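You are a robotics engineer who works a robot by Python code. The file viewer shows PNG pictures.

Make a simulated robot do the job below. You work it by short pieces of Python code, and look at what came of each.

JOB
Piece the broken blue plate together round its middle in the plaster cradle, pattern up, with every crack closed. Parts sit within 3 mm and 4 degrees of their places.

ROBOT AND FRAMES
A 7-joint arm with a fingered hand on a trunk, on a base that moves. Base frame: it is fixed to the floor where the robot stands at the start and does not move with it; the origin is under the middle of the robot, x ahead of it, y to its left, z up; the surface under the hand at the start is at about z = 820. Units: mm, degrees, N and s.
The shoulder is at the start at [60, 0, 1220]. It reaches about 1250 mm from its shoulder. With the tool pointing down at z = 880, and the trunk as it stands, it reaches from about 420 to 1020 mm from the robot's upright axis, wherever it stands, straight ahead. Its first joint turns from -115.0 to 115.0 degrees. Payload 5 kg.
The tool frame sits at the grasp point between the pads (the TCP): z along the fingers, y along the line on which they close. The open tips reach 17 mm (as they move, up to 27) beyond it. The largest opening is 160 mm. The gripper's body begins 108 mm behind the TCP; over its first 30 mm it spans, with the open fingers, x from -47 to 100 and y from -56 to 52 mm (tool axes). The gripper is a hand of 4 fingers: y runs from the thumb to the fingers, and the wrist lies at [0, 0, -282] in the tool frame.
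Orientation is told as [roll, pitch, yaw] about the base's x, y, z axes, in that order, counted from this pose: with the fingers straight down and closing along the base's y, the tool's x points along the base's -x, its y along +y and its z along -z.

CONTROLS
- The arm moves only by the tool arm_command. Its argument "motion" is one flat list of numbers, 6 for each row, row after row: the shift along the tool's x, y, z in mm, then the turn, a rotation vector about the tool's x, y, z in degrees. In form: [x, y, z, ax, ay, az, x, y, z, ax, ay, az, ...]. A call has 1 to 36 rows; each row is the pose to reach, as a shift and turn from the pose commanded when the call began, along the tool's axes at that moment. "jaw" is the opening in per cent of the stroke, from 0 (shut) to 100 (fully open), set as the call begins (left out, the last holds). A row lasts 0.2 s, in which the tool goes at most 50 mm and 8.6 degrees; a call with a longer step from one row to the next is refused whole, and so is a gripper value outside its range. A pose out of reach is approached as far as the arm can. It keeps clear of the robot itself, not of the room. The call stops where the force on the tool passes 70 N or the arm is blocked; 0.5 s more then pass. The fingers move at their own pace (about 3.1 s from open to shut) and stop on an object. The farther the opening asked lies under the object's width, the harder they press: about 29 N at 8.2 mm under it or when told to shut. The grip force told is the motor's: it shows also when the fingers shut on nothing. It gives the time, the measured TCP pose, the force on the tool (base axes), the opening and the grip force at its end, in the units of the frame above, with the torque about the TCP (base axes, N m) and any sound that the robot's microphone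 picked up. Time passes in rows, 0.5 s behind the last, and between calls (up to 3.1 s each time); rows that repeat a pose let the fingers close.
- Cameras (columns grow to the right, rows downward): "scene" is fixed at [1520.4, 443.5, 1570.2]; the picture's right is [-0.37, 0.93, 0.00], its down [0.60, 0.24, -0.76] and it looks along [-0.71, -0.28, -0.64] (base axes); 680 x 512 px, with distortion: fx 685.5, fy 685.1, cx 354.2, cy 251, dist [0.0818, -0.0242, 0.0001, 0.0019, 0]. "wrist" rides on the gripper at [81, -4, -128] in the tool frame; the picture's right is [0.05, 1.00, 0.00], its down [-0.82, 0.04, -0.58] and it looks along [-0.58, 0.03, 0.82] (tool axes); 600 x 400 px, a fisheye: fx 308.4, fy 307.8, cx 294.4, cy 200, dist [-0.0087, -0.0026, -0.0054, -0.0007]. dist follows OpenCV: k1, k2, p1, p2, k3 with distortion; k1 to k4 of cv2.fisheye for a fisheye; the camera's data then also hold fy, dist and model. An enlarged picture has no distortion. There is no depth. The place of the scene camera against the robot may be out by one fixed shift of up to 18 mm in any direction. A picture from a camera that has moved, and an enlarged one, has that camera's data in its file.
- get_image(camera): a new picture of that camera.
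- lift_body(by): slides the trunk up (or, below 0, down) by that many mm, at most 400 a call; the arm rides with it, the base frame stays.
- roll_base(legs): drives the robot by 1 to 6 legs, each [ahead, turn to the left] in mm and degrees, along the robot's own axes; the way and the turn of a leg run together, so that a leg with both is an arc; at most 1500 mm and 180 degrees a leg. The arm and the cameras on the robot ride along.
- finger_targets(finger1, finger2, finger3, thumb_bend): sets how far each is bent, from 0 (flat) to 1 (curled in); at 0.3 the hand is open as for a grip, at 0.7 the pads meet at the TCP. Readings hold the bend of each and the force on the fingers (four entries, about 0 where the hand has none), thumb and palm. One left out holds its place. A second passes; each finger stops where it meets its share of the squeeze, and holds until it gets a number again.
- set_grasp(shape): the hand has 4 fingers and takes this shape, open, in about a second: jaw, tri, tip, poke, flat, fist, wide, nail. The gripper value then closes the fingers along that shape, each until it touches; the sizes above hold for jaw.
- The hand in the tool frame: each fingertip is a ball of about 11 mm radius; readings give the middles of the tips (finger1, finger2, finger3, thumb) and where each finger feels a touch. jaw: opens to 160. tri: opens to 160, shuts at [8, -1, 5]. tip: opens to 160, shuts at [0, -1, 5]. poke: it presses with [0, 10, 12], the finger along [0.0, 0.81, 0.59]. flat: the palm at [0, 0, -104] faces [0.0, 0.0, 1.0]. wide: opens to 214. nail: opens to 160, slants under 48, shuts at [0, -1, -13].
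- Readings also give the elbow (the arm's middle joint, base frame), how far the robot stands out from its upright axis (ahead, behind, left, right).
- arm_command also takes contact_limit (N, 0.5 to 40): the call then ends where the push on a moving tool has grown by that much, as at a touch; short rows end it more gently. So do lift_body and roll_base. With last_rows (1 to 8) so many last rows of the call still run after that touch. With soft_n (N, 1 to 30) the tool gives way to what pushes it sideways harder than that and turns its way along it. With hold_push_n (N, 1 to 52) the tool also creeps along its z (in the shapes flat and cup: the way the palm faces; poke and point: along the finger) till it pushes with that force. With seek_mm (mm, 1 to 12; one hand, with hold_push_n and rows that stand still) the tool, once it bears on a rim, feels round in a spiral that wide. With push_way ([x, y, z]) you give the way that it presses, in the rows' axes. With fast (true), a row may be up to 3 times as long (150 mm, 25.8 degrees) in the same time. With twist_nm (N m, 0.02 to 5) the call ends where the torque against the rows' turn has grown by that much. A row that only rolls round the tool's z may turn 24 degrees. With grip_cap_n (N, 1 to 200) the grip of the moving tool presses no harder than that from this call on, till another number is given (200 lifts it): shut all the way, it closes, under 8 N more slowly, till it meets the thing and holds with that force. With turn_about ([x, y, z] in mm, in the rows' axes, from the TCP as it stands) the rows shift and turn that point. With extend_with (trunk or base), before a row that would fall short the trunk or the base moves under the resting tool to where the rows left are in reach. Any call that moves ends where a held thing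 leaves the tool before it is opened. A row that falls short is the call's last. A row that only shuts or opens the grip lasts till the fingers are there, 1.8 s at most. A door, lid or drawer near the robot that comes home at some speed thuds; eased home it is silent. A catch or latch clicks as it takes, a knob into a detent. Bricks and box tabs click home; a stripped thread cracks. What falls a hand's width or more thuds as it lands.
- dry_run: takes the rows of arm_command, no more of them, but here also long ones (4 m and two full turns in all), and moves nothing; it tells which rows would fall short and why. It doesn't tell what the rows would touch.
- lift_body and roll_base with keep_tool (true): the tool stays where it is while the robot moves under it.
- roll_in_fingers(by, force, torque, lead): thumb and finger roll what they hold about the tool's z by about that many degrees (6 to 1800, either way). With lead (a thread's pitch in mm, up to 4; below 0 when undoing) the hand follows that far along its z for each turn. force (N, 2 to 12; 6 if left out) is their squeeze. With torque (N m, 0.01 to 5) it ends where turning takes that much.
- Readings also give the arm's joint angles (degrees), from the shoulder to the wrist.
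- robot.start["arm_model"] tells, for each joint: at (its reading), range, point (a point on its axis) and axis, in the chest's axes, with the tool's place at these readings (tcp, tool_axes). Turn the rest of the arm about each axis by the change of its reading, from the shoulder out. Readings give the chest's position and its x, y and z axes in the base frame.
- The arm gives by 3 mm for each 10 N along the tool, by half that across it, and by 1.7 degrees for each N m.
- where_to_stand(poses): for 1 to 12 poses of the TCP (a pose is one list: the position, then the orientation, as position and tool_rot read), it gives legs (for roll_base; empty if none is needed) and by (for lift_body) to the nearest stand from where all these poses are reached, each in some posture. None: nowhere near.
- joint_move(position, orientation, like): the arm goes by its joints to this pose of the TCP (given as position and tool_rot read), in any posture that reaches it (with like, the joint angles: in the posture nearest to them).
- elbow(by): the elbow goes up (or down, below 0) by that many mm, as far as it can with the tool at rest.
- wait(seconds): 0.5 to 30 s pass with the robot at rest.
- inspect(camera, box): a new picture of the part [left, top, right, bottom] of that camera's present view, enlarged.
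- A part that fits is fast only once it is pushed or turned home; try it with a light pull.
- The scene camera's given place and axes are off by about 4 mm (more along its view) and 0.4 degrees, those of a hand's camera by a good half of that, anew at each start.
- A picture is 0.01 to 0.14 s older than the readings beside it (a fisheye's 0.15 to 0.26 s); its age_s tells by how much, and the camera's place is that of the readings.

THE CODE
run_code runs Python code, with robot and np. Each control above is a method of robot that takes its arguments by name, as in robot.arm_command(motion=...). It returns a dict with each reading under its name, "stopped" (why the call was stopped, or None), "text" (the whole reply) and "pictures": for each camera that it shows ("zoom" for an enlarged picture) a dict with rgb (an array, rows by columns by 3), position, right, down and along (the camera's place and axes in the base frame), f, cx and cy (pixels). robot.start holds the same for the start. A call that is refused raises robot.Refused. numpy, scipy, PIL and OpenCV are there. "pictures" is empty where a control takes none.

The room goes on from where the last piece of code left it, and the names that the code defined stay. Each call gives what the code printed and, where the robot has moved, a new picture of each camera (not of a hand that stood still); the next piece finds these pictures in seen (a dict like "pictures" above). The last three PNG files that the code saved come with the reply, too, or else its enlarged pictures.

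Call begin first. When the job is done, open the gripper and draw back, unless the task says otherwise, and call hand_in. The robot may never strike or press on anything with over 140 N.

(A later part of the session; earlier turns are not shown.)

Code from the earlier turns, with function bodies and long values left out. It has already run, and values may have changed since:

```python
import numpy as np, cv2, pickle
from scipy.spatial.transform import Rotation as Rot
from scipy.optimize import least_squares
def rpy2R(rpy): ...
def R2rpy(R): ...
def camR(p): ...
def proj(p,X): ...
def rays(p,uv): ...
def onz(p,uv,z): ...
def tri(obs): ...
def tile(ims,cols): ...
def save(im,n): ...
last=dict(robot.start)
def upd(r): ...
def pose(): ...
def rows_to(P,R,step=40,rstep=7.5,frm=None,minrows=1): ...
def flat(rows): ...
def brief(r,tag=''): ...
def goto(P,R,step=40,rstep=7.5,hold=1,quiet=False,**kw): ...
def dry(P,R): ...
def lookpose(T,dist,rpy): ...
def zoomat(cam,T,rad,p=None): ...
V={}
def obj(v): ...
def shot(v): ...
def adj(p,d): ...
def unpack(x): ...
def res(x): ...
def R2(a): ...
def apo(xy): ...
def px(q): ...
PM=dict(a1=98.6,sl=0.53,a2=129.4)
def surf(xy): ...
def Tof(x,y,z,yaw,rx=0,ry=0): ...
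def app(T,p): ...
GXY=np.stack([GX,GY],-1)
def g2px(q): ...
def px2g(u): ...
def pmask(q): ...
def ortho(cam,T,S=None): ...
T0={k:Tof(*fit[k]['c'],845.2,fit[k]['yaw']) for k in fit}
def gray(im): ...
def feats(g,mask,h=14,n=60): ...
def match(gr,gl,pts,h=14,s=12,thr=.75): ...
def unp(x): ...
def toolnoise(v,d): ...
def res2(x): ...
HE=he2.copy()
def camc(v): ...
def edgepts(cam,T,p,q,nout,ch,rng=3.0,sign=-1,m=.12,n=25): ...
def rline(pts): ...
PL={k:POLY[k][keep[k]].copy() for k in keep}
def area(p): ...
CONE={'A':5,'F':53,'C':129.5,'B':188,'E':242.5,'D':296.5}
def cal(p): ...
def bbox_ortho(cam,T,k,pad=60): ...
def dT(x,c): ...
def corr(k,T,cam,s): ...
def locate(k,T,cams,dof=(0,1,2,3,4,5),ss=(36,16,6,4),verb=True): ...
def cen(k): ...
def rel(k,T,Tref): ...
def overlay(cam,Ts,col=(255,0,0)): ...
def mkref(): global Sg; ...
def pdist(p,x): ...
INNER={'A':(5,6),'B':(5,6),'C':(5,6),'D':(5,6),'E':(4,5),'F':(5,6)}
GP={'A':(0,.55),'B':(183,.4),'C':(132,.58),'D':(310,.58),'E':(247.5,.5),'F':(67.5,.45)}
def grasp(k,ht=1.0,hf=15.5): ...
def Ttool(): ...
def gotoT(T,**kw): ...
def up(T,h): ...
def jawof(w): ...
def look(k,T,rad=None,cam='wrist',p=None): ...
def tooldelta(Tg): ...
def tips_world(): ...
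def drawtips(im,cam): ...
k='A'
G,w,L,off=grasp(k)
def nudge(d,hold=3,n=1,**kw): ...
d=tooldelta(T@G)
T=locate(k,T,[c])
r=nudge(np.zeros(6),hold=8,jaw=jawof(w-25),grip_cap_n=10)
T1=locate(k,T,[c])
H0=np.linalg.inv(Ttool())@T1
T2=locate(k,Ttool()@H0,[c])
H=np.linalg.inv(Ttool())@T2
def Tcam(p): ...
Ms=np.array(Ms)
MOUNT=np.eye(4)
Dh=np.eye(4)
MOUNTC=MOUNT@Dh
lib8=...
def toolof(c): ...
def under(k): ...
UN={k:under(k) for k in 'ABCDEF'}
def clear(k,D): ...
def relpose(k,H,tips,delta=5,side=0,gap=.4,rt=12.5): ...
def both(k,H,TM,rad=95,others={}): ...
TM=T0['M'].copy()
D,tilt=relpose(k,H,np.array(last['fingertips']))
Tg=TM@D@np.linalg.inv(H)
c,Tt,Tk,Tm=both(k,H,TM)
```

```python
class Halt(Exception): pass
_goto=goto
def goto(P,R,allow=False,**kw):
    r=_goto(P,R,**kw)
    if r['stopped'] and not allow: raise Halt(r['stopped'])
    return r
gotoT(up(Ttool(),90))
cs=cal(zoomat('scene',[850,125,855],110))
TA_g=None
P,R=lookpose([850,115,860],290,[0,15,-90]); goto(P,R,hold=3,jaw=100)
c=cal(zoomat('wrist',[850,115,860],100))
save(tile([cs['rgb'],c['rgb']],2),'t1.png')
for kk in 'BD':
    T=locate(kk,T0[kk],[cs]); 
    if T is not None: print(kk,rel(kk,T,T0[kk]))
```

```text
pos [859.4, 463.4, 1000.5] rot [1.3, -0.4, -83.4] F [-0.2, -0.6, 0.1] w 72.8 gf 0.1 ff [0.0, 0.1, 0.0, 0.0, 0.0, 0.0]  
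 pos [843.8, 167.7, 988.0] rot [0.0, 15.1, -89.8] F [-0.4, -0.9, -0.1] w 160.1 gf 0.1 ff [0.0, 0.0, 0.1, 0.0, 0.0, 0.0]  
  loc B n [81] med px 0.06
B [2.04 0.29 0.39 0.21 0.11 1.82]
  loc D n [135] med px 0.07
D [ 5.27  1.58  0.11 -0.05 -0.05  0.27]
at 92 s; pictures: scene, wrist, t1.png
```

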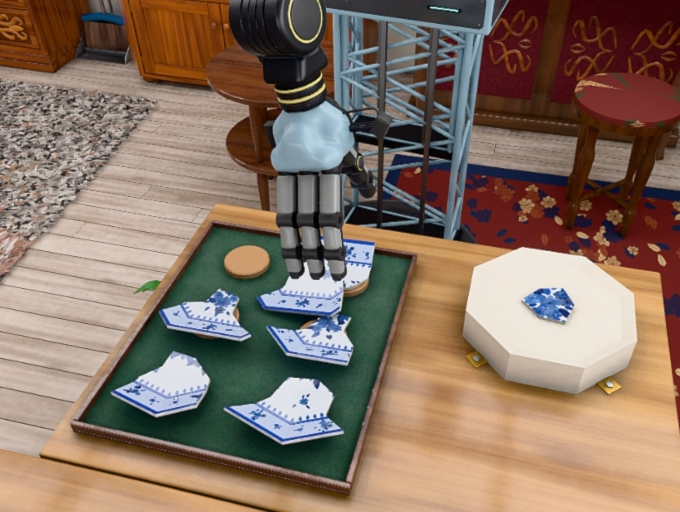

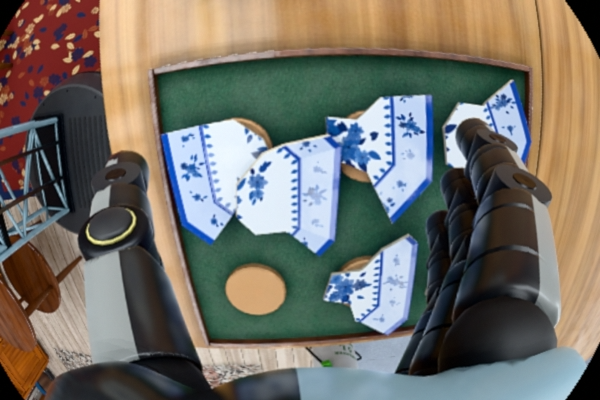

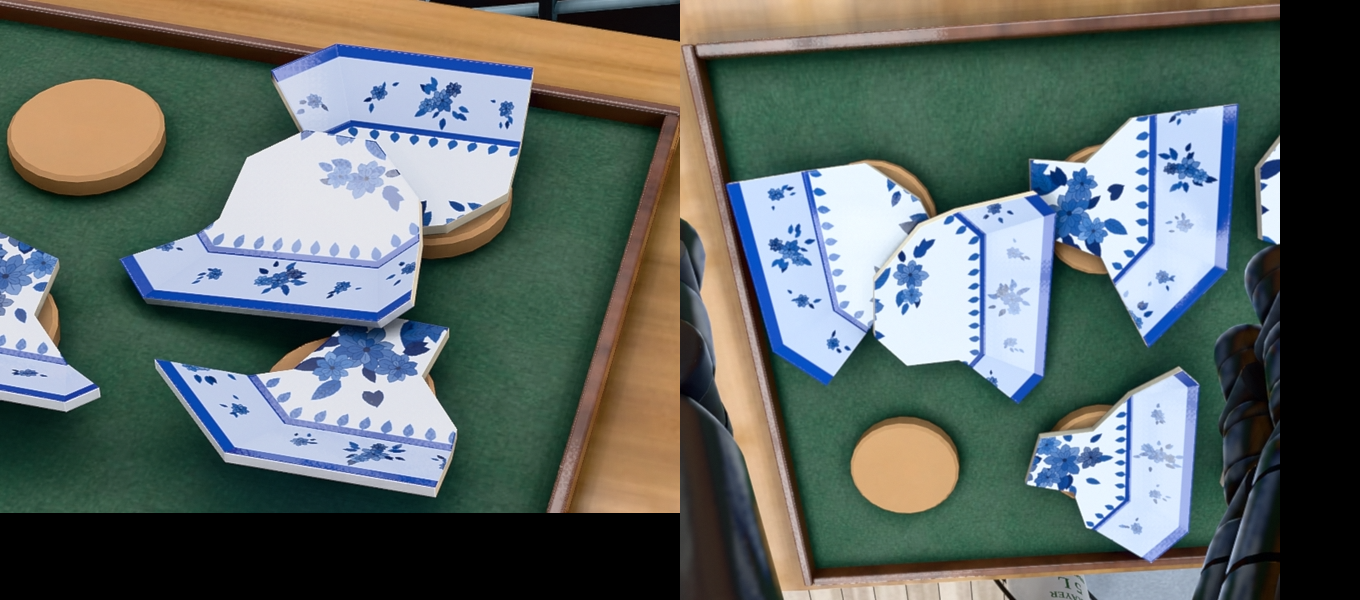

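```python
pa=np.array([(121,260),(146,298),(380,321),(413,305),(421,203),(381,143),(301,131),(247,158),(214,222)],float)
pb=np.array([(339,404),(361,377),(376,208),(352,191),(238,223),(195,274),(194,337),(226,365),(286,362)],float)
Q=surf(PL['A'])
f=least_squares(lambda x:np.r_[(proj(cs,app(Tof(*x),Q))-pa).ravel(),(proj(c,app(Tof(*x),Q))-pb).ravel()],[770,90,850,0,0,0],loss='soft_l1')
print(f.x,np.abs(f.fun).max())
TA=locate('A',Tof(*f.x),[c],ss=(16,6,4)); TAs=locate('A',TA,[cs],ss=(16,6,4)); print(rel('A',TAs,TA))
print(Rot.from_matrix(TA[:3,:3]).as_euler('xyz',degrees=True)); print(app(TA,Q))
TN=dict(T0)
for kk in 'BD': TN[kk]=locate(kk,T0[kk],[cs])
TN['A']=TAs
for kk in 'BD': print(kk,app(TN[kk],surf(PL[kk])))
G,w,L,off=grasp('A',ht=-3,hf=14); Tg=TAs@G; print(Tg[:3,3],R2rpy(Tg[:3,:3]))
tp=np.array([[30,w/2+11+7,6],[0,w/2+18,6],[-30,w/2+18,6],[0,-w/2-20,4]]); print(app(Tg,tp))
for kk in 'BCD':
    Sx=app(TN[kk],UN[kk]+[0,0,5]); print(kk,[np.linalg.norm(Sx-p,axis=1).min().round(1) for p in app(Tg,tp)])
```

```text
[760.89  98.02 866.89   6.96   8.32  18.22] 7.367906027150127
  loc A n [133] med px 0.04
  loc A n [132] med px 0.06
[-0.64 -1.5  -0.78  0.03 -0.   -0.04]
[10.09 18.07  6.77]
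[[876.85  38.52 837.83]
 [892.6   57.66 835.33]
 [885.85 163.74 853.2 ]
 [874.25 174.27 858.95]
 [815.   153.78 858.06]
 [791.36 123.85 861.83]
 [790.48  89.51 857.08]
 [807.71  67.79 847.91]
 [838.4   67.91 837.3 ]]
  loc B n [81] med px 0.06
  loc D n [135] med px 0.07
B [[719.11 170.64 862.38]
 [735.28  78.98 862.7 ]
 [764.7   58.38 862.84]
 [790.63  94.   845.7 ]
 [819.14 109.09 845.74]
 [830.54 134.69 845.69]
 [814.44 164.63 845.56]
 [785.68 182.61 845.42]]
D [[945.06  91.49 862.64]
 [979.97 139.29 862.73]
 [966.89 221.34 862.63]
 [922.4  212.11 845.5 ]
 [900.91 188.49 845.5 ]
 [872.14 188.97 845.48]
 [875.67 151.26 845.52]
 [916.49 138.01 845.57]]
[839.18 108.62 853.52] [ -9.48   9.6  -86.43]
[[902.71 145.07 841.71]
 [904.55 115.55 836.71]
 [906.4   86.03 831.71]
 [770.1  103.05 860.94]]
B [np.float64(73.4), np.float64(77.2), np.float64(90.3), np.float64(15.3)]
C [np.float64(95.2), np.float64(75.1), np.float64(55.2), np.float64(151.0)]
D [np.float64(3.9), np.float64(23.7), np.float64(41.8), np.float64(117.6)]
at 92 s; pictures: none, as the robot has not moved
```

```python
def sweep(c1,c2,ctr,half,zs):
    g=np.arange(-half,half,.4); xx,yy=np.meshgrid(g+ctr[0],g+ctr[1],indexing='ij'); out=[]
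    for z in zs:
        Pp=np.stack([xx,yy,np.full_like(xx,z)],-1).reshape(-1,3); I=[]
        for cc in(c1,c2):
            uv=proj(cc,Pp).reshape(xx.shape+(2,)).astype(np.float32); im=cv2.remap(cc['rgb'][...,1].astype(np.float32),uv[...,0],uv[...,1],cv2.INTER_LINEAR)
            im=cv2.GaussianBlur(im,(0,0),1.2)-cv2.GaussianBlur(im,(0,0),8); I.append(im.ravel())
        out.append(np.corrcoef(*I)[0,1])
    return zs[int(np.argmax(out))].round(2),np.max(out).round(2)
zs=np.arange(818,838,.25)
print(sweep(camc('B0'),camc('B1'),[835,205],12,zs),sweep(camc('B0'),camc('B2'),[835,205],12,zs),sweep(camc('A0'),camc('A1'),[740,-50],12,zs),sweep(camc('D0'),camc('D2'),[880,100],12,zs),sweep(camc('D0'),camc('D1'),[880,100],12,zs))
ims=[]
for sh in('tri','jaw'):
    r=upd(robot.set_grasp(shape=sh)); r=nudge(np.zeros(6),hold=6,jaw=66); print(sh,r['gripper_width'],r['bend'],r['fingertips'])
    ims.append(robot.get_image(camera='wrist')['pictures']['wrist']['rgb'])
save(tile(ims,2),'t1.png')
```

```text
(np.float64(827.75), np.float64(0.98)) (np.float64(827.5), np.float64(0.98)) (np.float64(835.75), np.float64(0.69)) (np.float64(827.75), np.float64(0.97)) (np.float64(828.25), np.float64(0.98))
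tri 105.3 [0.44, 0.44, 0.02, 0.44] [[30.1, 62.9, 6.0], [0.7, 62.4, 6.4], [-30.2, 123.5, -14.9], [-0.4, -65.8, 3.9]]
jaw 104.8 [0.44, 0.44, 0.44, 0.44] [[29.8, 63.2, 5.3], [-0.3, 63.1, 6.6], [-29.4, 62.2, 5.7], [0.1, -65.6, 3.8]]
at 100 s; pictures: scene, wrist, t1.png
```

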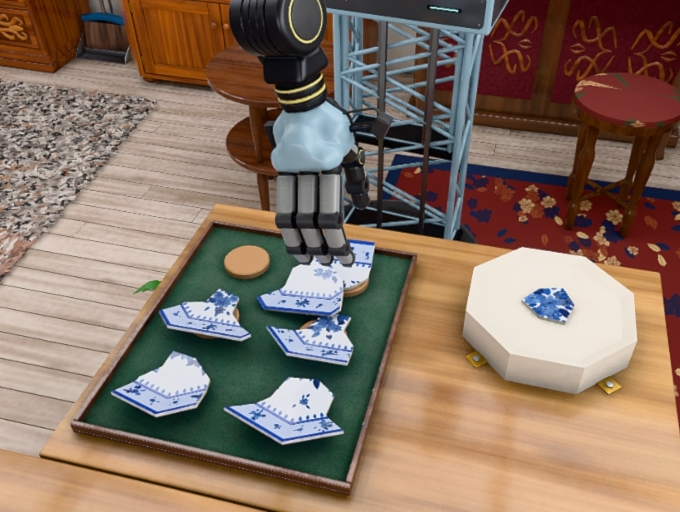

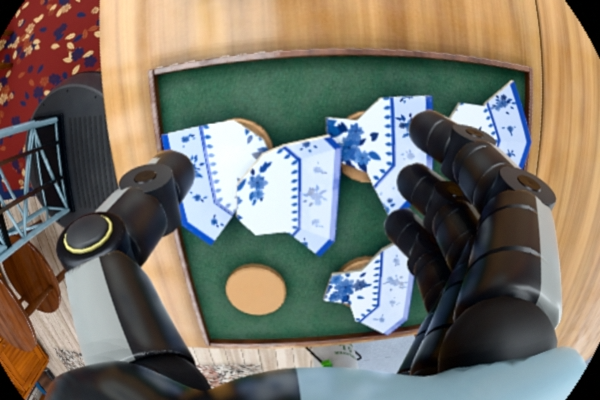

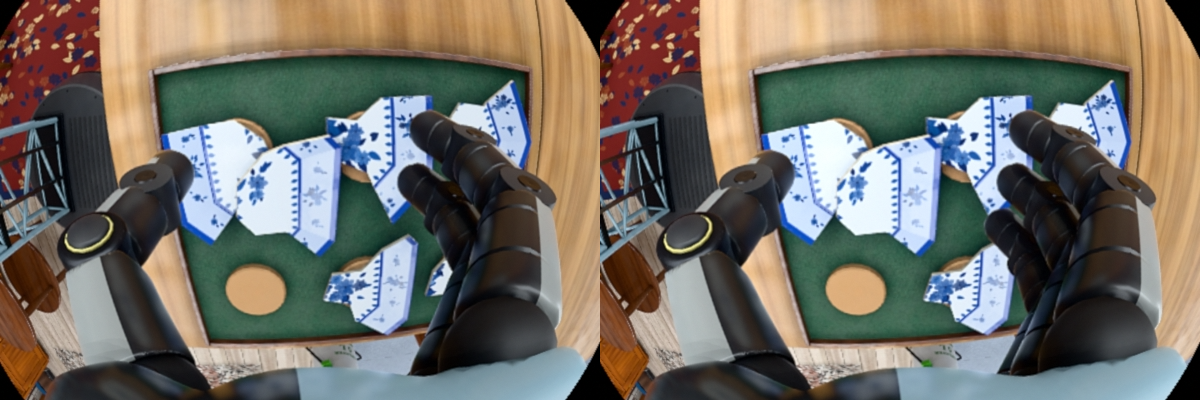

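```python
lib9=r'''
def vec(D): return np.r_[D[:3,3],Rot.from_matrix(D[:3,:3]).as_rotvec(degrees=True)]
def sh(x=0,y=0,z=0): T=np.eye(4); T[:3,3]=[x,y,z]; return T
def chk(r):
    if r['stopped']: brief(r); raise Halt(r['stopped'])
    return r
def see(k,T,rad=None,**kw):
    c=look(k,T,rad); T=locate(k,T,[c],verb=False,**kw); return c,toolof(c),T
def approach(k,G,w,extra=16,hover=35):
    T=TN[k]
    gotoT(up(T@G,hover+45),jaw=jawof(w+extra),quiet=True,step=35)
    gotoT(up(T@G,hover),step=15,hold=3,quiet=True)
    c,Tt,T=see(k,T); d=vec(np.linalg.inv(Tt)@up(T@G,8)); chk(nudge(d,n=5,contact_limit=4))
    c,Tt,T=see(k,T); d=vec(np.linalg.inv(Tt)@T@G); print('to go',d); chk(nudge(d,n=4,contact_limit=4))
    for it in range(3):
        c,Tt,T=see(k,T); d=vec(np.linalg.inv(Tt)@T@G); print('err',d,'tips',app(np.linalg.inv(T)@Tt,np.array(last['fingertips']))[:,2],last['finger forces'])
        if abs(d[2])<.6 and np.abs(d[:2]).max()<1.5 and np.abs(d[3:]).max()<.7: break
        if it<2: chk(nudge(d))
    return c,Tt,T
def inhand(k,H,tag=''):
    c,Tt,T=see(k,Ttool()@H,ss=(20,6,4)); Hn=np.linalg.inv(Tt)@T
    tp=app(np.linalg.inv(Hn),np.array(last['fingertips'])); pin=np.r_[PL[k][list(INNER[k])].mean(0),0]
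    print(tag,'t',last['time'],'dH',rel(k,Hn,H),'inner in tool',app(Hn,pin),'tip h',tp[:,2],'ff',last['finger forces'],'w',last['gripper_width'])
    return c,Hn
'''
open('lib9.py','w').write(lib9); exec(lib9)
k='C'; G,w,L,off=grasp(k,ht=-3,hf=13.5); G=G@sh(y=2.5)
c,Tt,T=approach(k,G,w)
save(drawtips(overlay(c,{k:T}),c),'t1.png')
```

```text
to go [-0.01 -1.75  8.18  0.33 -0.01 -0.06]
 pos [941.4, 5.1, 858.8] rot [8.4, -0.3, -84.9] F [-0.4, 0.7, 0.9] w 114.5 gf 0.1 ff [0.1, 0.0, 0.1, 0.0, 0.0, 0.1] STOP stopped in row 6: the force on the tool changed by as much as was asked; the commanded pose now lies on the row's line, as far along as the tool got
Traceback (most recent call last):
  File "code25", line 28, in <module>
    c,Tt,T=approach(k,G,w)
           ~~~~~~~~^^^^^^^
Halt: stopped in row 6: the force on the tool changed by as much as was asked; the commanded pose now lies on the row's line, as far along as the tool got
at 107 s; pictures: scene, wrist, 195_zoom.png, 198_zoom.png
```

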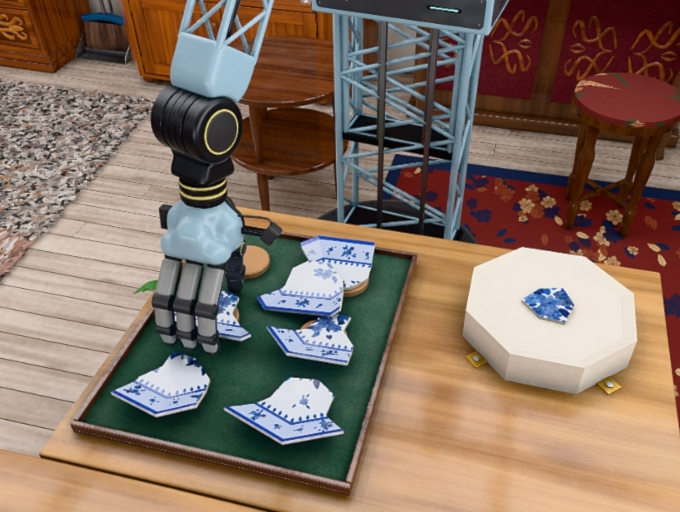

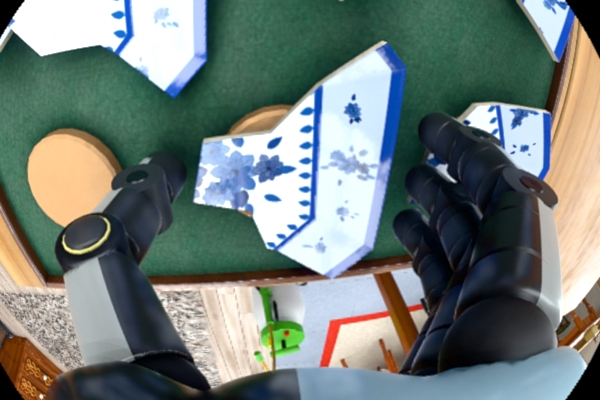

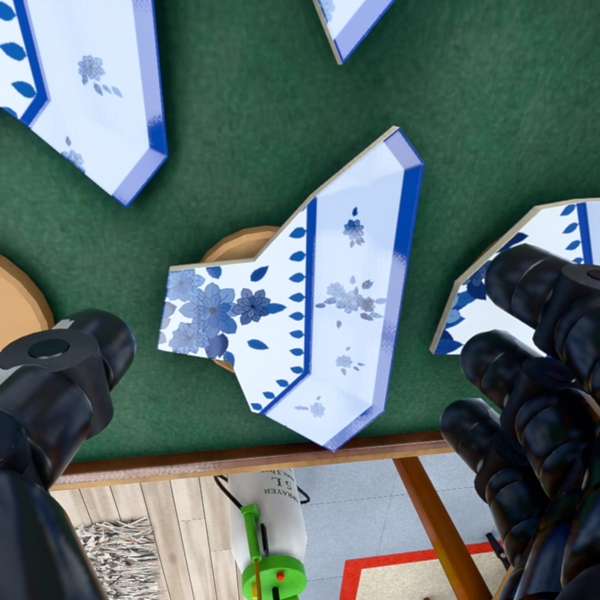

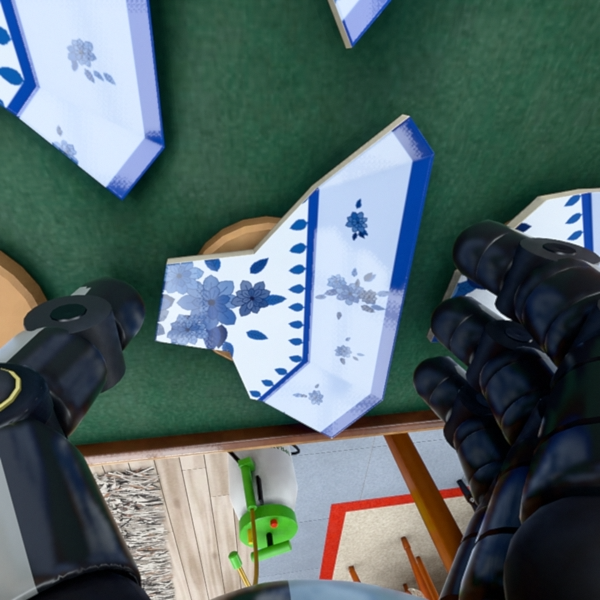

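```python
c,Tt,T=see(k,TN[k]); print(vec(np.linalg.inv(Tt)@T@G)); print(app(np.linalg.inv(T)@Tt,np.array(last['fingertips'])), last.get('touch'),last['ft_torque'])
cs=cal(zoomat('scene',tips_world()[3],45)); cs2=cal(zoomat('scene',tips_world()[1],55)); c2=cal(zoomat('wrist',tips_world()[3],25))
print(rel('E',locate('E',T0['E'],[look('E',T0['E'],cam='scene')]),T0['E']))
save(tile([drawtips(cs['rgb'].copy(),cs),drawtips(cs2['rgb'].copy(),cs2),drawtips(c2['rgb'].copy(),c2)],2),'t1.png')
```

```text
[-0.18 -0.89  2.58 -0.19  0.11 -0.01]
[[-123.67   93.06   17.26]
 [-101.84  113.95   17.15]
 [ -79.09  133.21   18.49]
 [ -10.36   12.15   -0.65]] [[29.9, 46.1, 6.4], [0.5, 45.7, 6.3], [-29.7, 46.0, 5.8], [-0.9, -53.3, 8.6]] [0.0, 0.02, -0.03]
  loc E n [121] med px 0.13
[-0.31 -0.23 -0.41 -0.01 -0.18 -0.02]
at 107 s; pictures: t1.png
```

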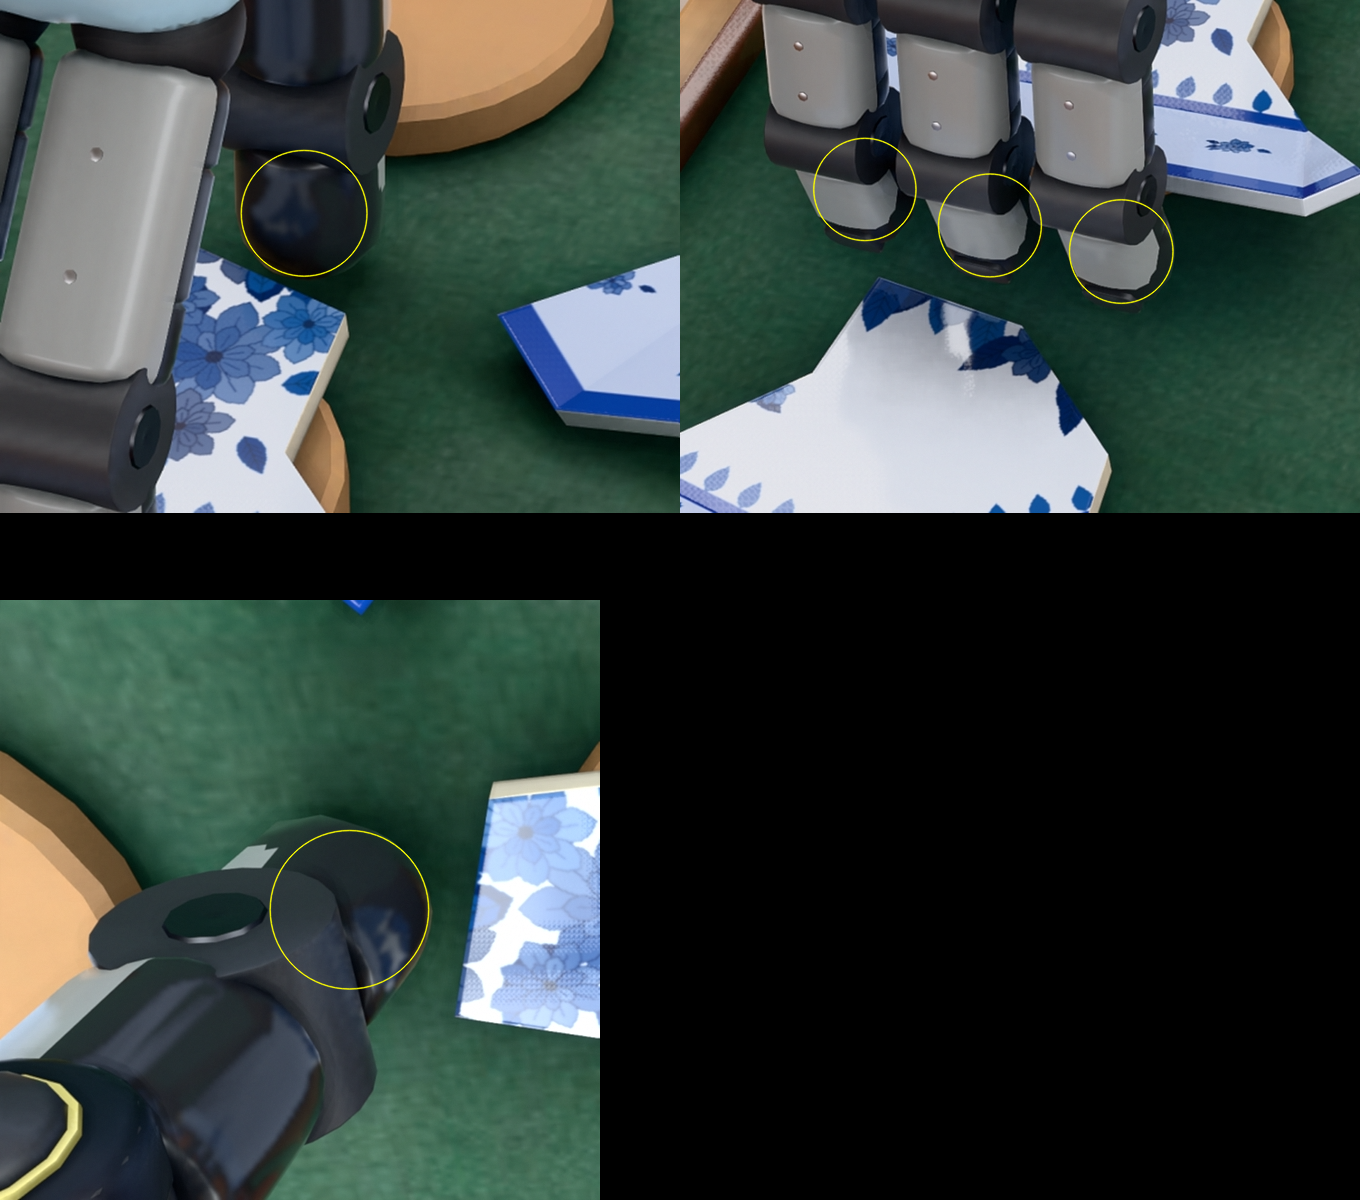

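```python
def wmove(v,**kw): 
    return nudge(np.r_[pose()[1].T@np.asarray(v,float),0,0,0],**kw)
for i in range(5):
    r=wmove([0,0,-.8],hold=4)
    c,Tt,T=see(k,T,ss=(8,4)); print(app(np.linalg.inv(T)@Tt,np.array(last['fingertips']))[:,2],r['finger forces'],r.get('mean force'),r.get('touch'),r['position'])
    if r['finger forces'][4]>.4 or r['mean force'][2]>1.2: break
```

```text
[16.81 16.71 18.05 -1.17] [0.1, 0.0, 0.1, 0.1, 0.0, 0.1] [-0.15, 0.09, -0.04] None [940.5, 5.8, 858.1]
[15.19 15.08 16.41 -2.8 ] [0.1, 0.1, 0.0, 0.1, 0.1, 0.0] [0.18, -0.12, -0.14] None [941.1, 5.9, 857.7]
[14.85 14.73 16.07 -3.15] [0.0, 0.0, 0.0, 0.1, 0.0, 0.1] [-0.36, -0.04, -0.16] None [941.1, 5.9, 856.7]
[13.8  13.68 15.01 -3.7 ] [0.0, 0.0, 0.0, 0.1, 2.0, 0.1] [0.33, 0.2, 2.04] [None, None, None, [2.3, -79.5, 16.8]] [940.3, 6.0, 855.1]
at 111 s; pictures: scene, wrist, 216_zoom.png, 219_zoom.png, 222_zoom.png
```

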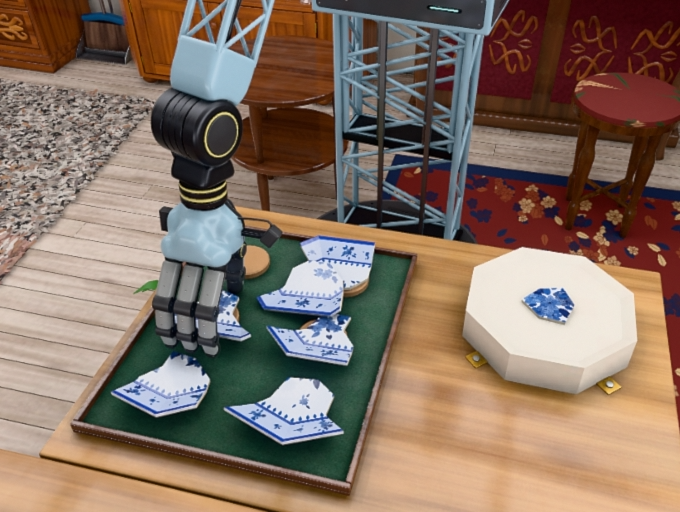

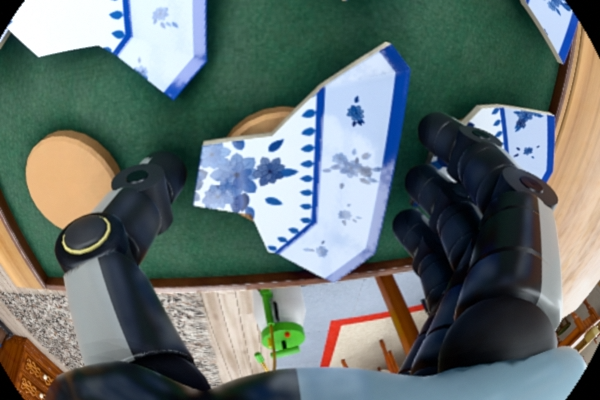

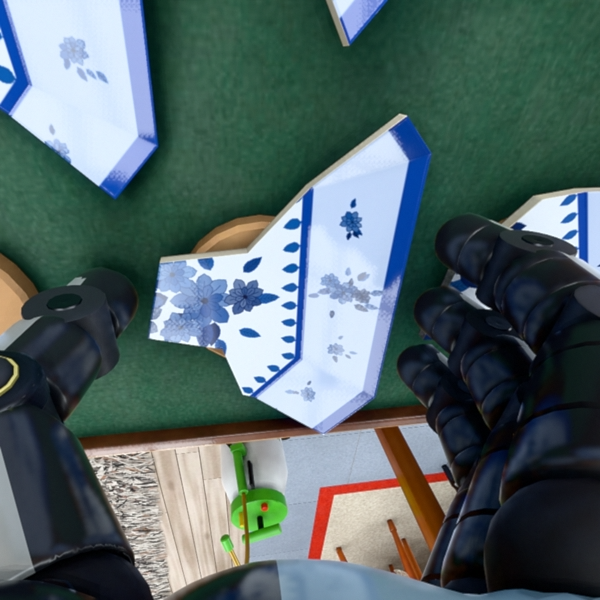

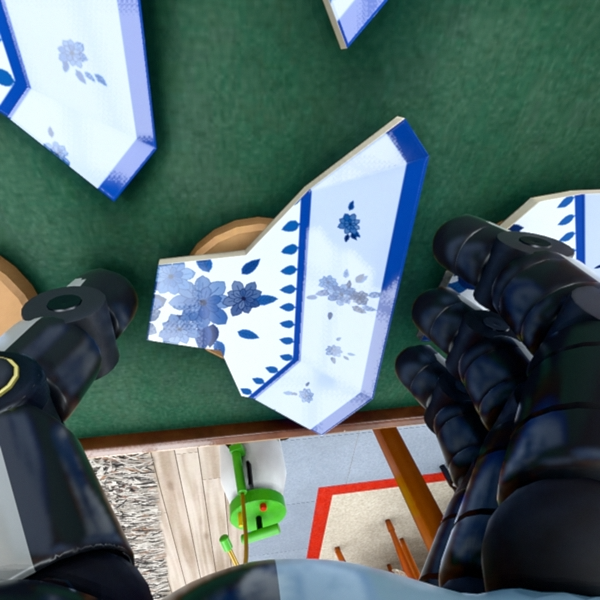

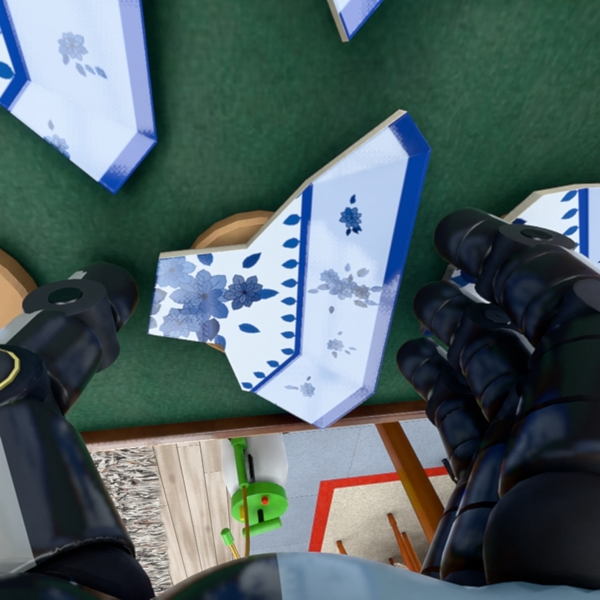

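```python
wmove([0,0,.8]); c,Tt,T=see(k,T,ss=(8,4)); H=np.linalg.inv(Tt)@T
r=nudge(np.zeros(6),hold=12,jaw=jawof(w-25),grip_cap_n=7); brief(r); print(r.get('touch'))
c,H=inhand(k,H,'closed')
chk(wmove([0,0,5],n=3)); c,H=inhand(k,H,'lifted'); H1=H
for i in range(3):
    r=upd(robot.wait(seconds=4)); c,H=inhand(k,H1,'wait'); print(r.get('touch'),r['fingertips'][3])
    if r['stopped']: print(r['stopped']); break
save(drawtips(c['rgb'].copy(),c),'t1.png')
```

```text
pos [941.2, 5.7, 857.1] rot [8.4, -0.1, -84.9] F [0.4, 0.0, 0.3] w 91.7 gf 6.9 ff [1.7, 2.5, 3.5, 0.1, 7.1, 0.0]  
[[29.4, 44.4, 4.8], [-0.5, 45.7, 5.3], [-30.8, 47.3, 4.6], [-2.9, -53.2, 6.6]]
closed t 115.4 dH [-0.63 -0.43 -0.45 -0.02  0.02 -0.49] inner in tool [ -0.59 -52.5    3.16] tip h [12.27 12.55 12.51 -2.19] ff [1.7, 2.5, 3.5, 0.1, 7.1, 0.0] w 91.7
lifted t 116.7 dH [-0.09 -0.01 -0.15  0.04 -0.13  0.03] inner in tool [ -0.63 -52.63   3.43] tip h [12.77 12.58 12.57 -1.88] ff [1.6, 2.3, 3.4, 0.0, 7.4, 0.0] w 91.6
wait t 120.7 dH [ 0. -0. -0. -0. -0.  0.] inner in tool [ -0.64 -52.63   3.43] tip h [12.77 12.59 12.57 -1.88] ff [1.6, 2.2, 3.4, 0.0, 7.3, 0.0] w 91.6
[[29.7, 44.1, 4.9], [0.6, 46.2, 5.0], [-31.4, 47.6, 4.5], [-3.6, -52.6, 5.7]] [-0.1, -63.2, 3.8]
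wait t 124.7 dH [ 0. -0. -0.  0. -0.  0.] inner in tool [ -0.63 -52.63   3.43] tip h [12.77 12.58 12.57 -1.88] ff [1.6, 2.3, 3.4, 0.0, 7.4, 0.1] w 91.6
[[29.7, 43.4, 4.7], [-0.1, 46.2, 4.7], [-30.8, 47.7, 5.0], [-2.9, -52.6, 6.3]] [-0.1, -63.2, 3.8]
wait t 128.7 dH [ 0. -0. -0.  0. -0.  0.] inner in tool [ -0.64 -52.63   3.43] tip h [12.76 12.58 12.56 -1.88] ff [1.6, 2.3, 3.4, 0.0, 7.3, 0.0] w 91.6
[[29.4, 44.3, 4.8], [-0.2, 46.4, 5.5], [-30.9, 47.2, 5.5], [-2.9, -52.5, 6.2]] [-0.1, -63.2, 3.8]
at 129 s; pictures: scene, wrist, t1.png
```

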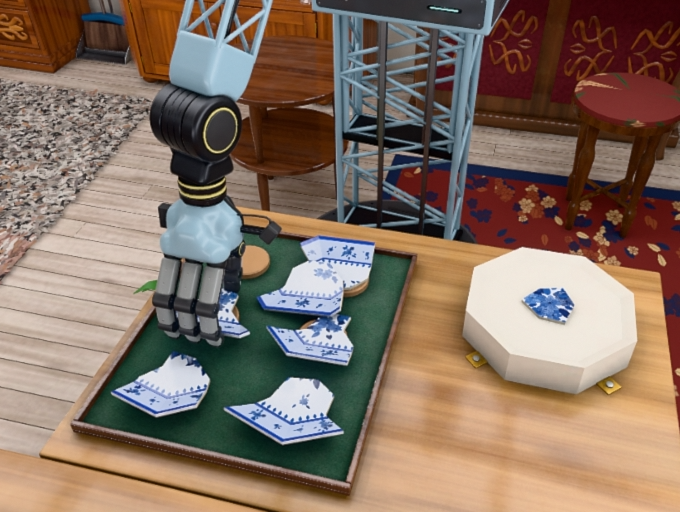

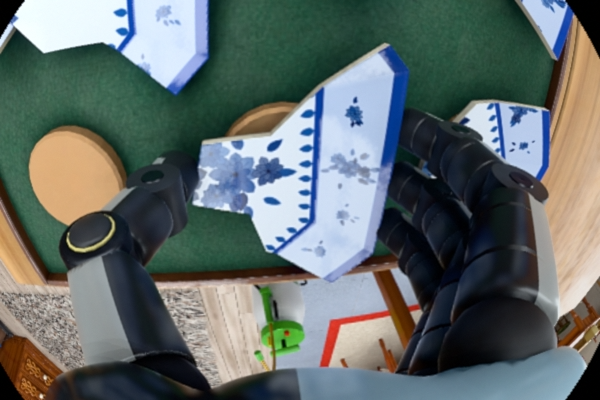

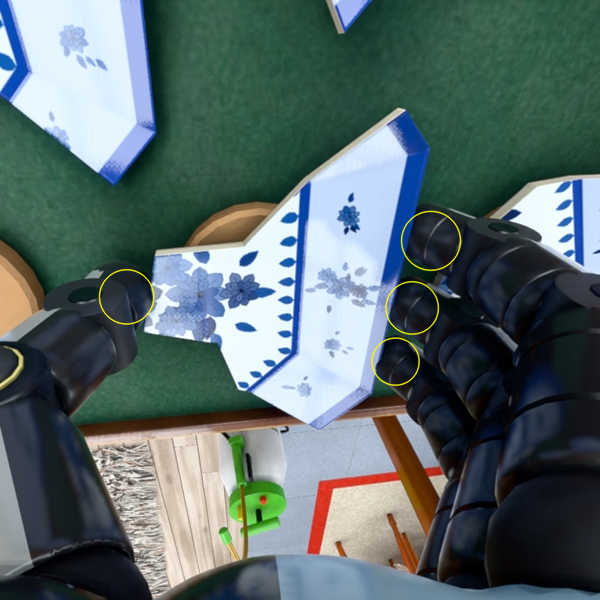

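```python
Rt=pose()[1]
rows=[]
for i in range(1,33):
    rows.append(list(Rt.T@np.array([0,-22*np.sin(2*np.pi*i/16)**2,4*min(1,i/3)]))+[0,0,3*np.sin(2*np.pi*i/16)])
r=chk(upd(robot.arm_command(motion=flat(rows+[rows[-1]]*3)))); c,H=inhand(k,H1,'wiggled'); print(r.get('touch'),r['fingertips'])
save(c['rgb'][::2,::2],'t1.png')
```

```text
pos [941.1, -13.5, 869.8] rot [8.2, 0.3, -87.8] F [-0.6, -0.3, 1.1] w 74.6 gf 0.1 ff [0.1, 0.0, 0.0, 0.1, 1.3, 0.0] STOP stopped in row 23: the held thing left the tool; the commanded pose is now the measured one
Traceback (most recent call last):
  File "code29", line 5, in <module>
    r=chk(upd(robot.arm_command(motion=flat(rows+[rows[-1]]*3)))); c,H=inhand(k,H1,'wiggled'); print(r.get('touch'),r['fingertips'])
Halt: stopped in row 23: the held thing left the tool; the commanded pose is now the measured one
at 134 s; pictures: scene, wrist
```

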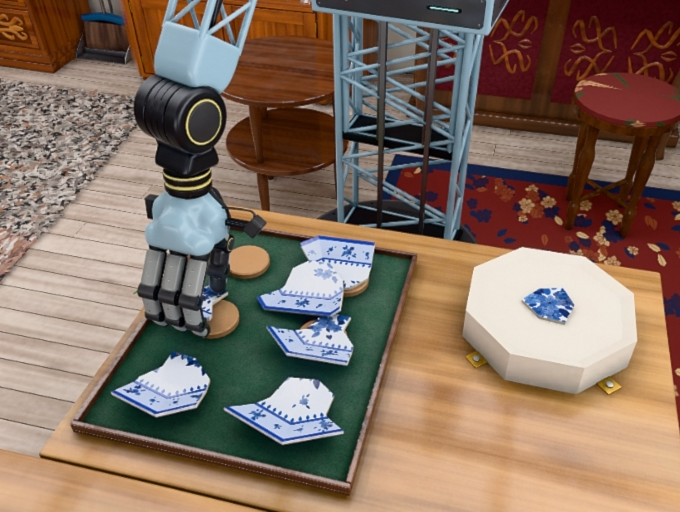

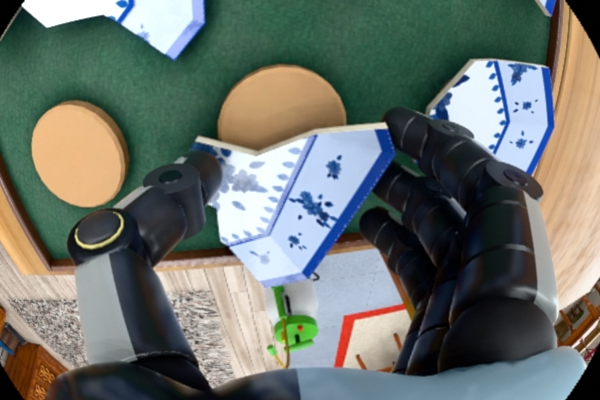

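```python
print(last['text'])
cs=cal(zoomat('scene',[940,-30,850],80)); c=cal(zoomat('wrist',[935,-25,850],70))
save(tile([cs['rgb'],c['rgb']],2),'t1.png')
```

```text
time: 133.6
position: [941.1, -13.5, 869.8]
tool_rot: [8.2, 0.3, -87.8]
contact_force: [-0.6, -0.3, 1.1]
ft_torque: [-0.02, 0.09, 0.02]
gripper_width: 74.6
grip_force: 0.1
shape: jaw
bend: [0.51, 0.51, 0.52, 0.51]
finger forces: [0.1, 0.0, 0.0, 0.1, 1.3, 0.0]
fingertips: [[30.2, 48.7, 6.6], [0.1, 46.5, 6.7], [-29.3, 47.3, 7.6], [1.1, -50.9, 3.4]]
touch: [-, -, -, [8.0, -56.3, 18.0]]
joint angles: [-6.3, 52.4, -11.1, 92.7, 19.7, 28.6, -18.9]
elbow: [601.6, 37.9, 1490.8]
joints allow a turn about the tool's z of: [220.0, -210.0]
trunk travel left (down, up): [-575.0, 415.0]
robot x, y, heading: [119.4, -1.9, 0.1]
stands out: [901.0, 310.0, 350.0, 350.0]
chest position: [119.2, -0.1, 1223.2]
chest axes: [[1.0, 0.0002, -0.0002], [-0.0002, 1.0, -0.0001], [0.0002, 0.0001, 1.0]]
stopped in row 23: the held thing left the tool; the commanded pose is now the measured one
at 134 s; pictures: t1.png
```

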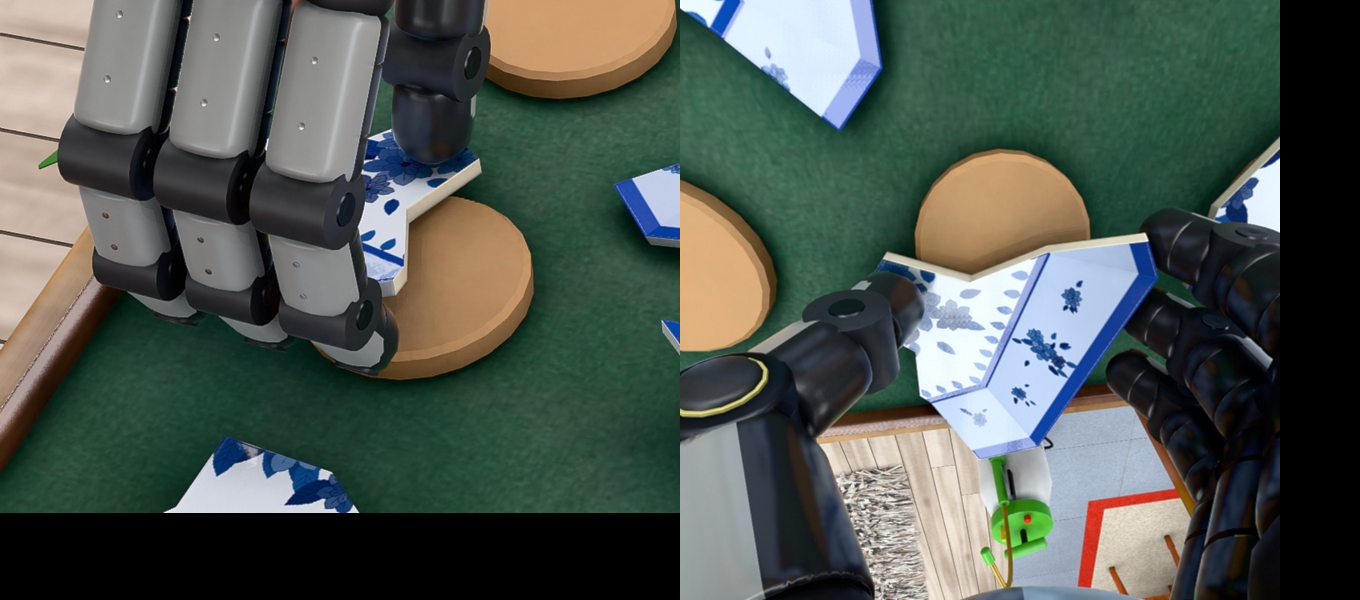

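```python
idx=[0,1,2,3,4,5,8]; pb=np.array([(300,459),(354,439),(479,272),(467,243),(291,282),(202,260),(240,394)],float)
Q=surf(PL['C'])[idx]
e0=Rot.from_matrix(T0['C'][:3,:3]).as_euler('xyz',degrees=True)
def fitpose(k,cam,idx,pb,T):
    Q=surf(PL[k])[idx]; f=least_squares(lambda x:(proj(cam,app(T@dT(x,cen(k)),Q))-pb).ravel(),np.zeros(6)); print('fit',np.abs(f.fun).max().round(1)); return T@dT(f.x,cen(k))
TC=fitpose('C',c,idx,pb,T0['C']); TC=locate('C',TC,[c],ss=(16,6,4))
print(rel('C',TC,T0['C'])); print(app(TC,surf(PL['C']))); print('com',app(TC,cen('C')),'was',app(T0['C'],cen('C')))
print(tips_world())
```

```text
fit 2.9
  loc C n [126] med px 0.1
[-18.88 -41.6    3.63   8.74  -9.3  -22.36]
[[ 927.87 -112.35  856.99]
 [ 956.46  -94.91  864.28]
 [ 982.02    8.72  882.64]
 [ 974.32   20.75  882.48]
 [ 921.14  -10.77  851.07]
 [ 888.44   -3.85  845.91]
 [ 869.69  -34.22  838.55]
 [ 897.38  -51.61  841.45]
 [ 897.9   -83.06  837.53]]
com [933.14 -42.83 849.2 ] was [950.08  -0.4  845.57]
[[989.05  18.56 870.37]
 [988.04 -11.6  869.8 ]
 [990.09 -40.94 868.87]
 [891.2  -14.26 859.18]]
at 134 s; pictures: none, as the robot has not moved
```

```python
r=upd(robot.finger_targets(finger1=.42,finger2=.42,finger3=.42)); brief(r); print(r['fingertips'])
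brief(wmove([0,0,14],n=14)); brief(wmove([0,0,40],n=5))
r=upd(robot.set_grasp(shape='jaw'))
c,Tt,TC2=see('C',TC); print(rel('C',TC2,TC)); print(app(TC2,surf(PL['C']))); print('com',app(TC2,cen('C')))
cs=cal(zoomat('scene',[940,-30,850],80))
save(tile([overlay(cs,{'C':TC2}),overlay(c,{'C':TC2})],2),'t1.png')
```

```text
pos [940.9, -13.4, 870.3] rot [8.1, 0.3, -87.8] F [-0.4, -0.6, 1.5] w 103.5 gf 0.7 ff [0.1, 0.1, 0.0, 0.0, 1.7, 0.0]  
[[29.3, 64.0, 6.1], [-0.1, 63.8, 6.1], [-29.8, 63.7, 6.0], [-0.3, -49.2, 3.2]]
 pos [940.3, -14.1, 881.9] rot [8.2, 0.3, -87.8] F [-0.4, -0.2, 0.3] w 105.4 gf 0.1 ff [0.0, 0.1, 0.1, 0.1, 0.0, 0.1]  
 pos [940.7, -15.1, 922.4] rot [8.4, 0.2, -87.8] F [0.2, 0.2, -0.2] w 105.4 gf 0.1 ff [0.0, 0.1, 0.0, 0.0, 0.1, 0.1]  
[-0.72 -2.52 -4.58 -3.22  9.28 -3.  ]
[[ 926.58 -113.79  852.31]
 [ 956.52  -97.25  854.58]
 [ 988.      5.39  868.87]
 [ 980.75   17.63  870.15]
 [ 921.97  -11.99  848.37]
 [ 889.09   -4.09  849.07]
 [ 868.44  -33.82  844.92]
 [ 895.68  -52.03  842.79]
 [ 894.55  -83.43  838.62]]
com [932.48 -44.35 844.19]
at 141 s; pictures: scene, wrist, t1.png
```

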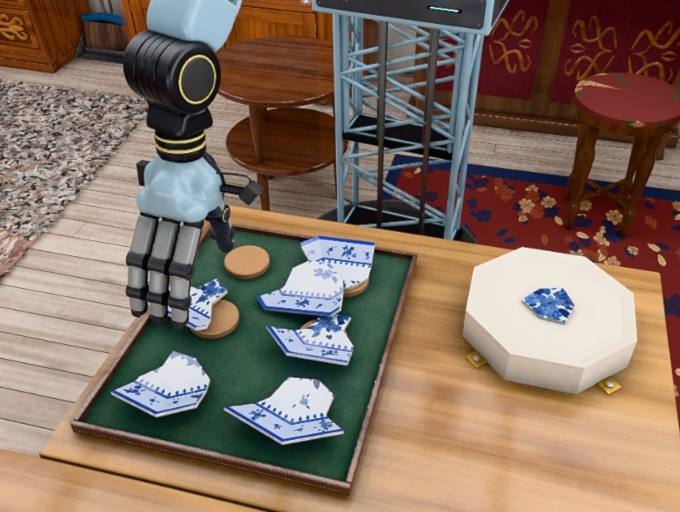

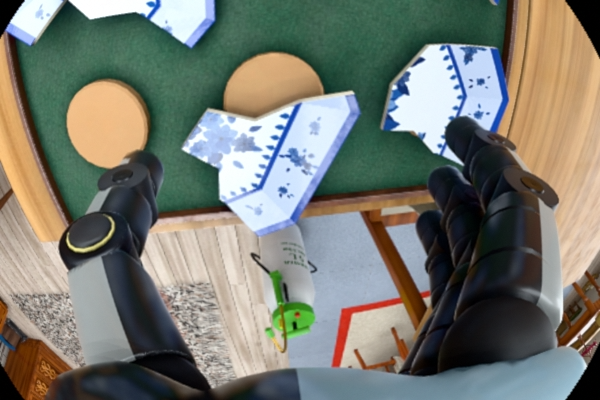

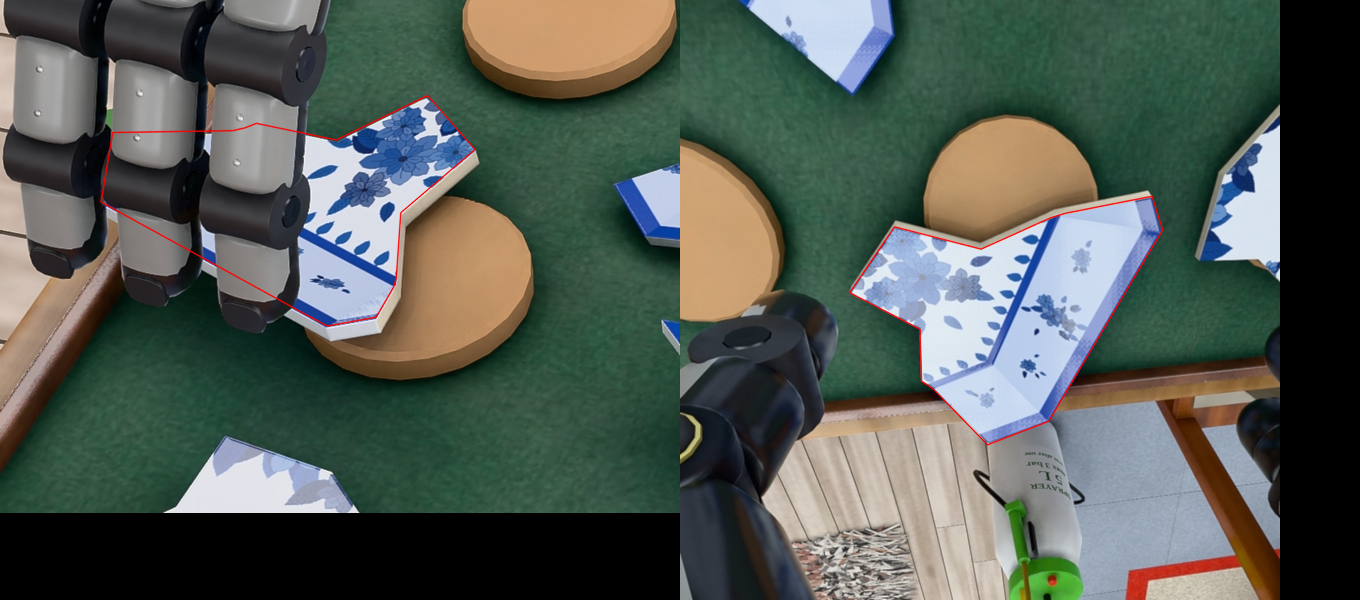

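```python
TN['C']=TC2; k='C'
G,w,L,off=grasp(k,ht=-3,hf=15); G=G@sh(y=3)
Tg=TN[k]@G; print(Tg[:3,3],R2rpy(Tg[:3,:3])); print(app(Tg,np.array([[30,w/2+18,6],[0,w/2+18,6],[-30,w/2+18,6],[0,-w/2-20,4]])))
# stand centres from the picture
print('stand C',onz(c,[[331,197]],840.2))
c,Tt,T=approach(k,G,w,extra=15)
save(drawtips(overlay(c,{k:T}),c),'t1.png')
```

```text
[926.99 -37.08 856.78] [   7.28    7.3  -109.79]
[[1001.09  -32.48  863.23]
 [ 991.01  -60.48  859.42]
 [ 980.94  -88.48  855.6 ]
 [ 862.72  -12.22  844.05]]
stand C [[934.04   6.63 840.2 ]]
to go [-1.55 -1.04  8.47 -0.09 -0.39 -0.01]
err [ 1.46 -1.13  0.19 -0.18  0.35  0.06] tips [16.15 16.19 16.83 -2.74] [0.0, 0.1, 0.0, 0.1, 0.0, 0.1]
at 148 s; pictures: scene, wrist, t1.png
```

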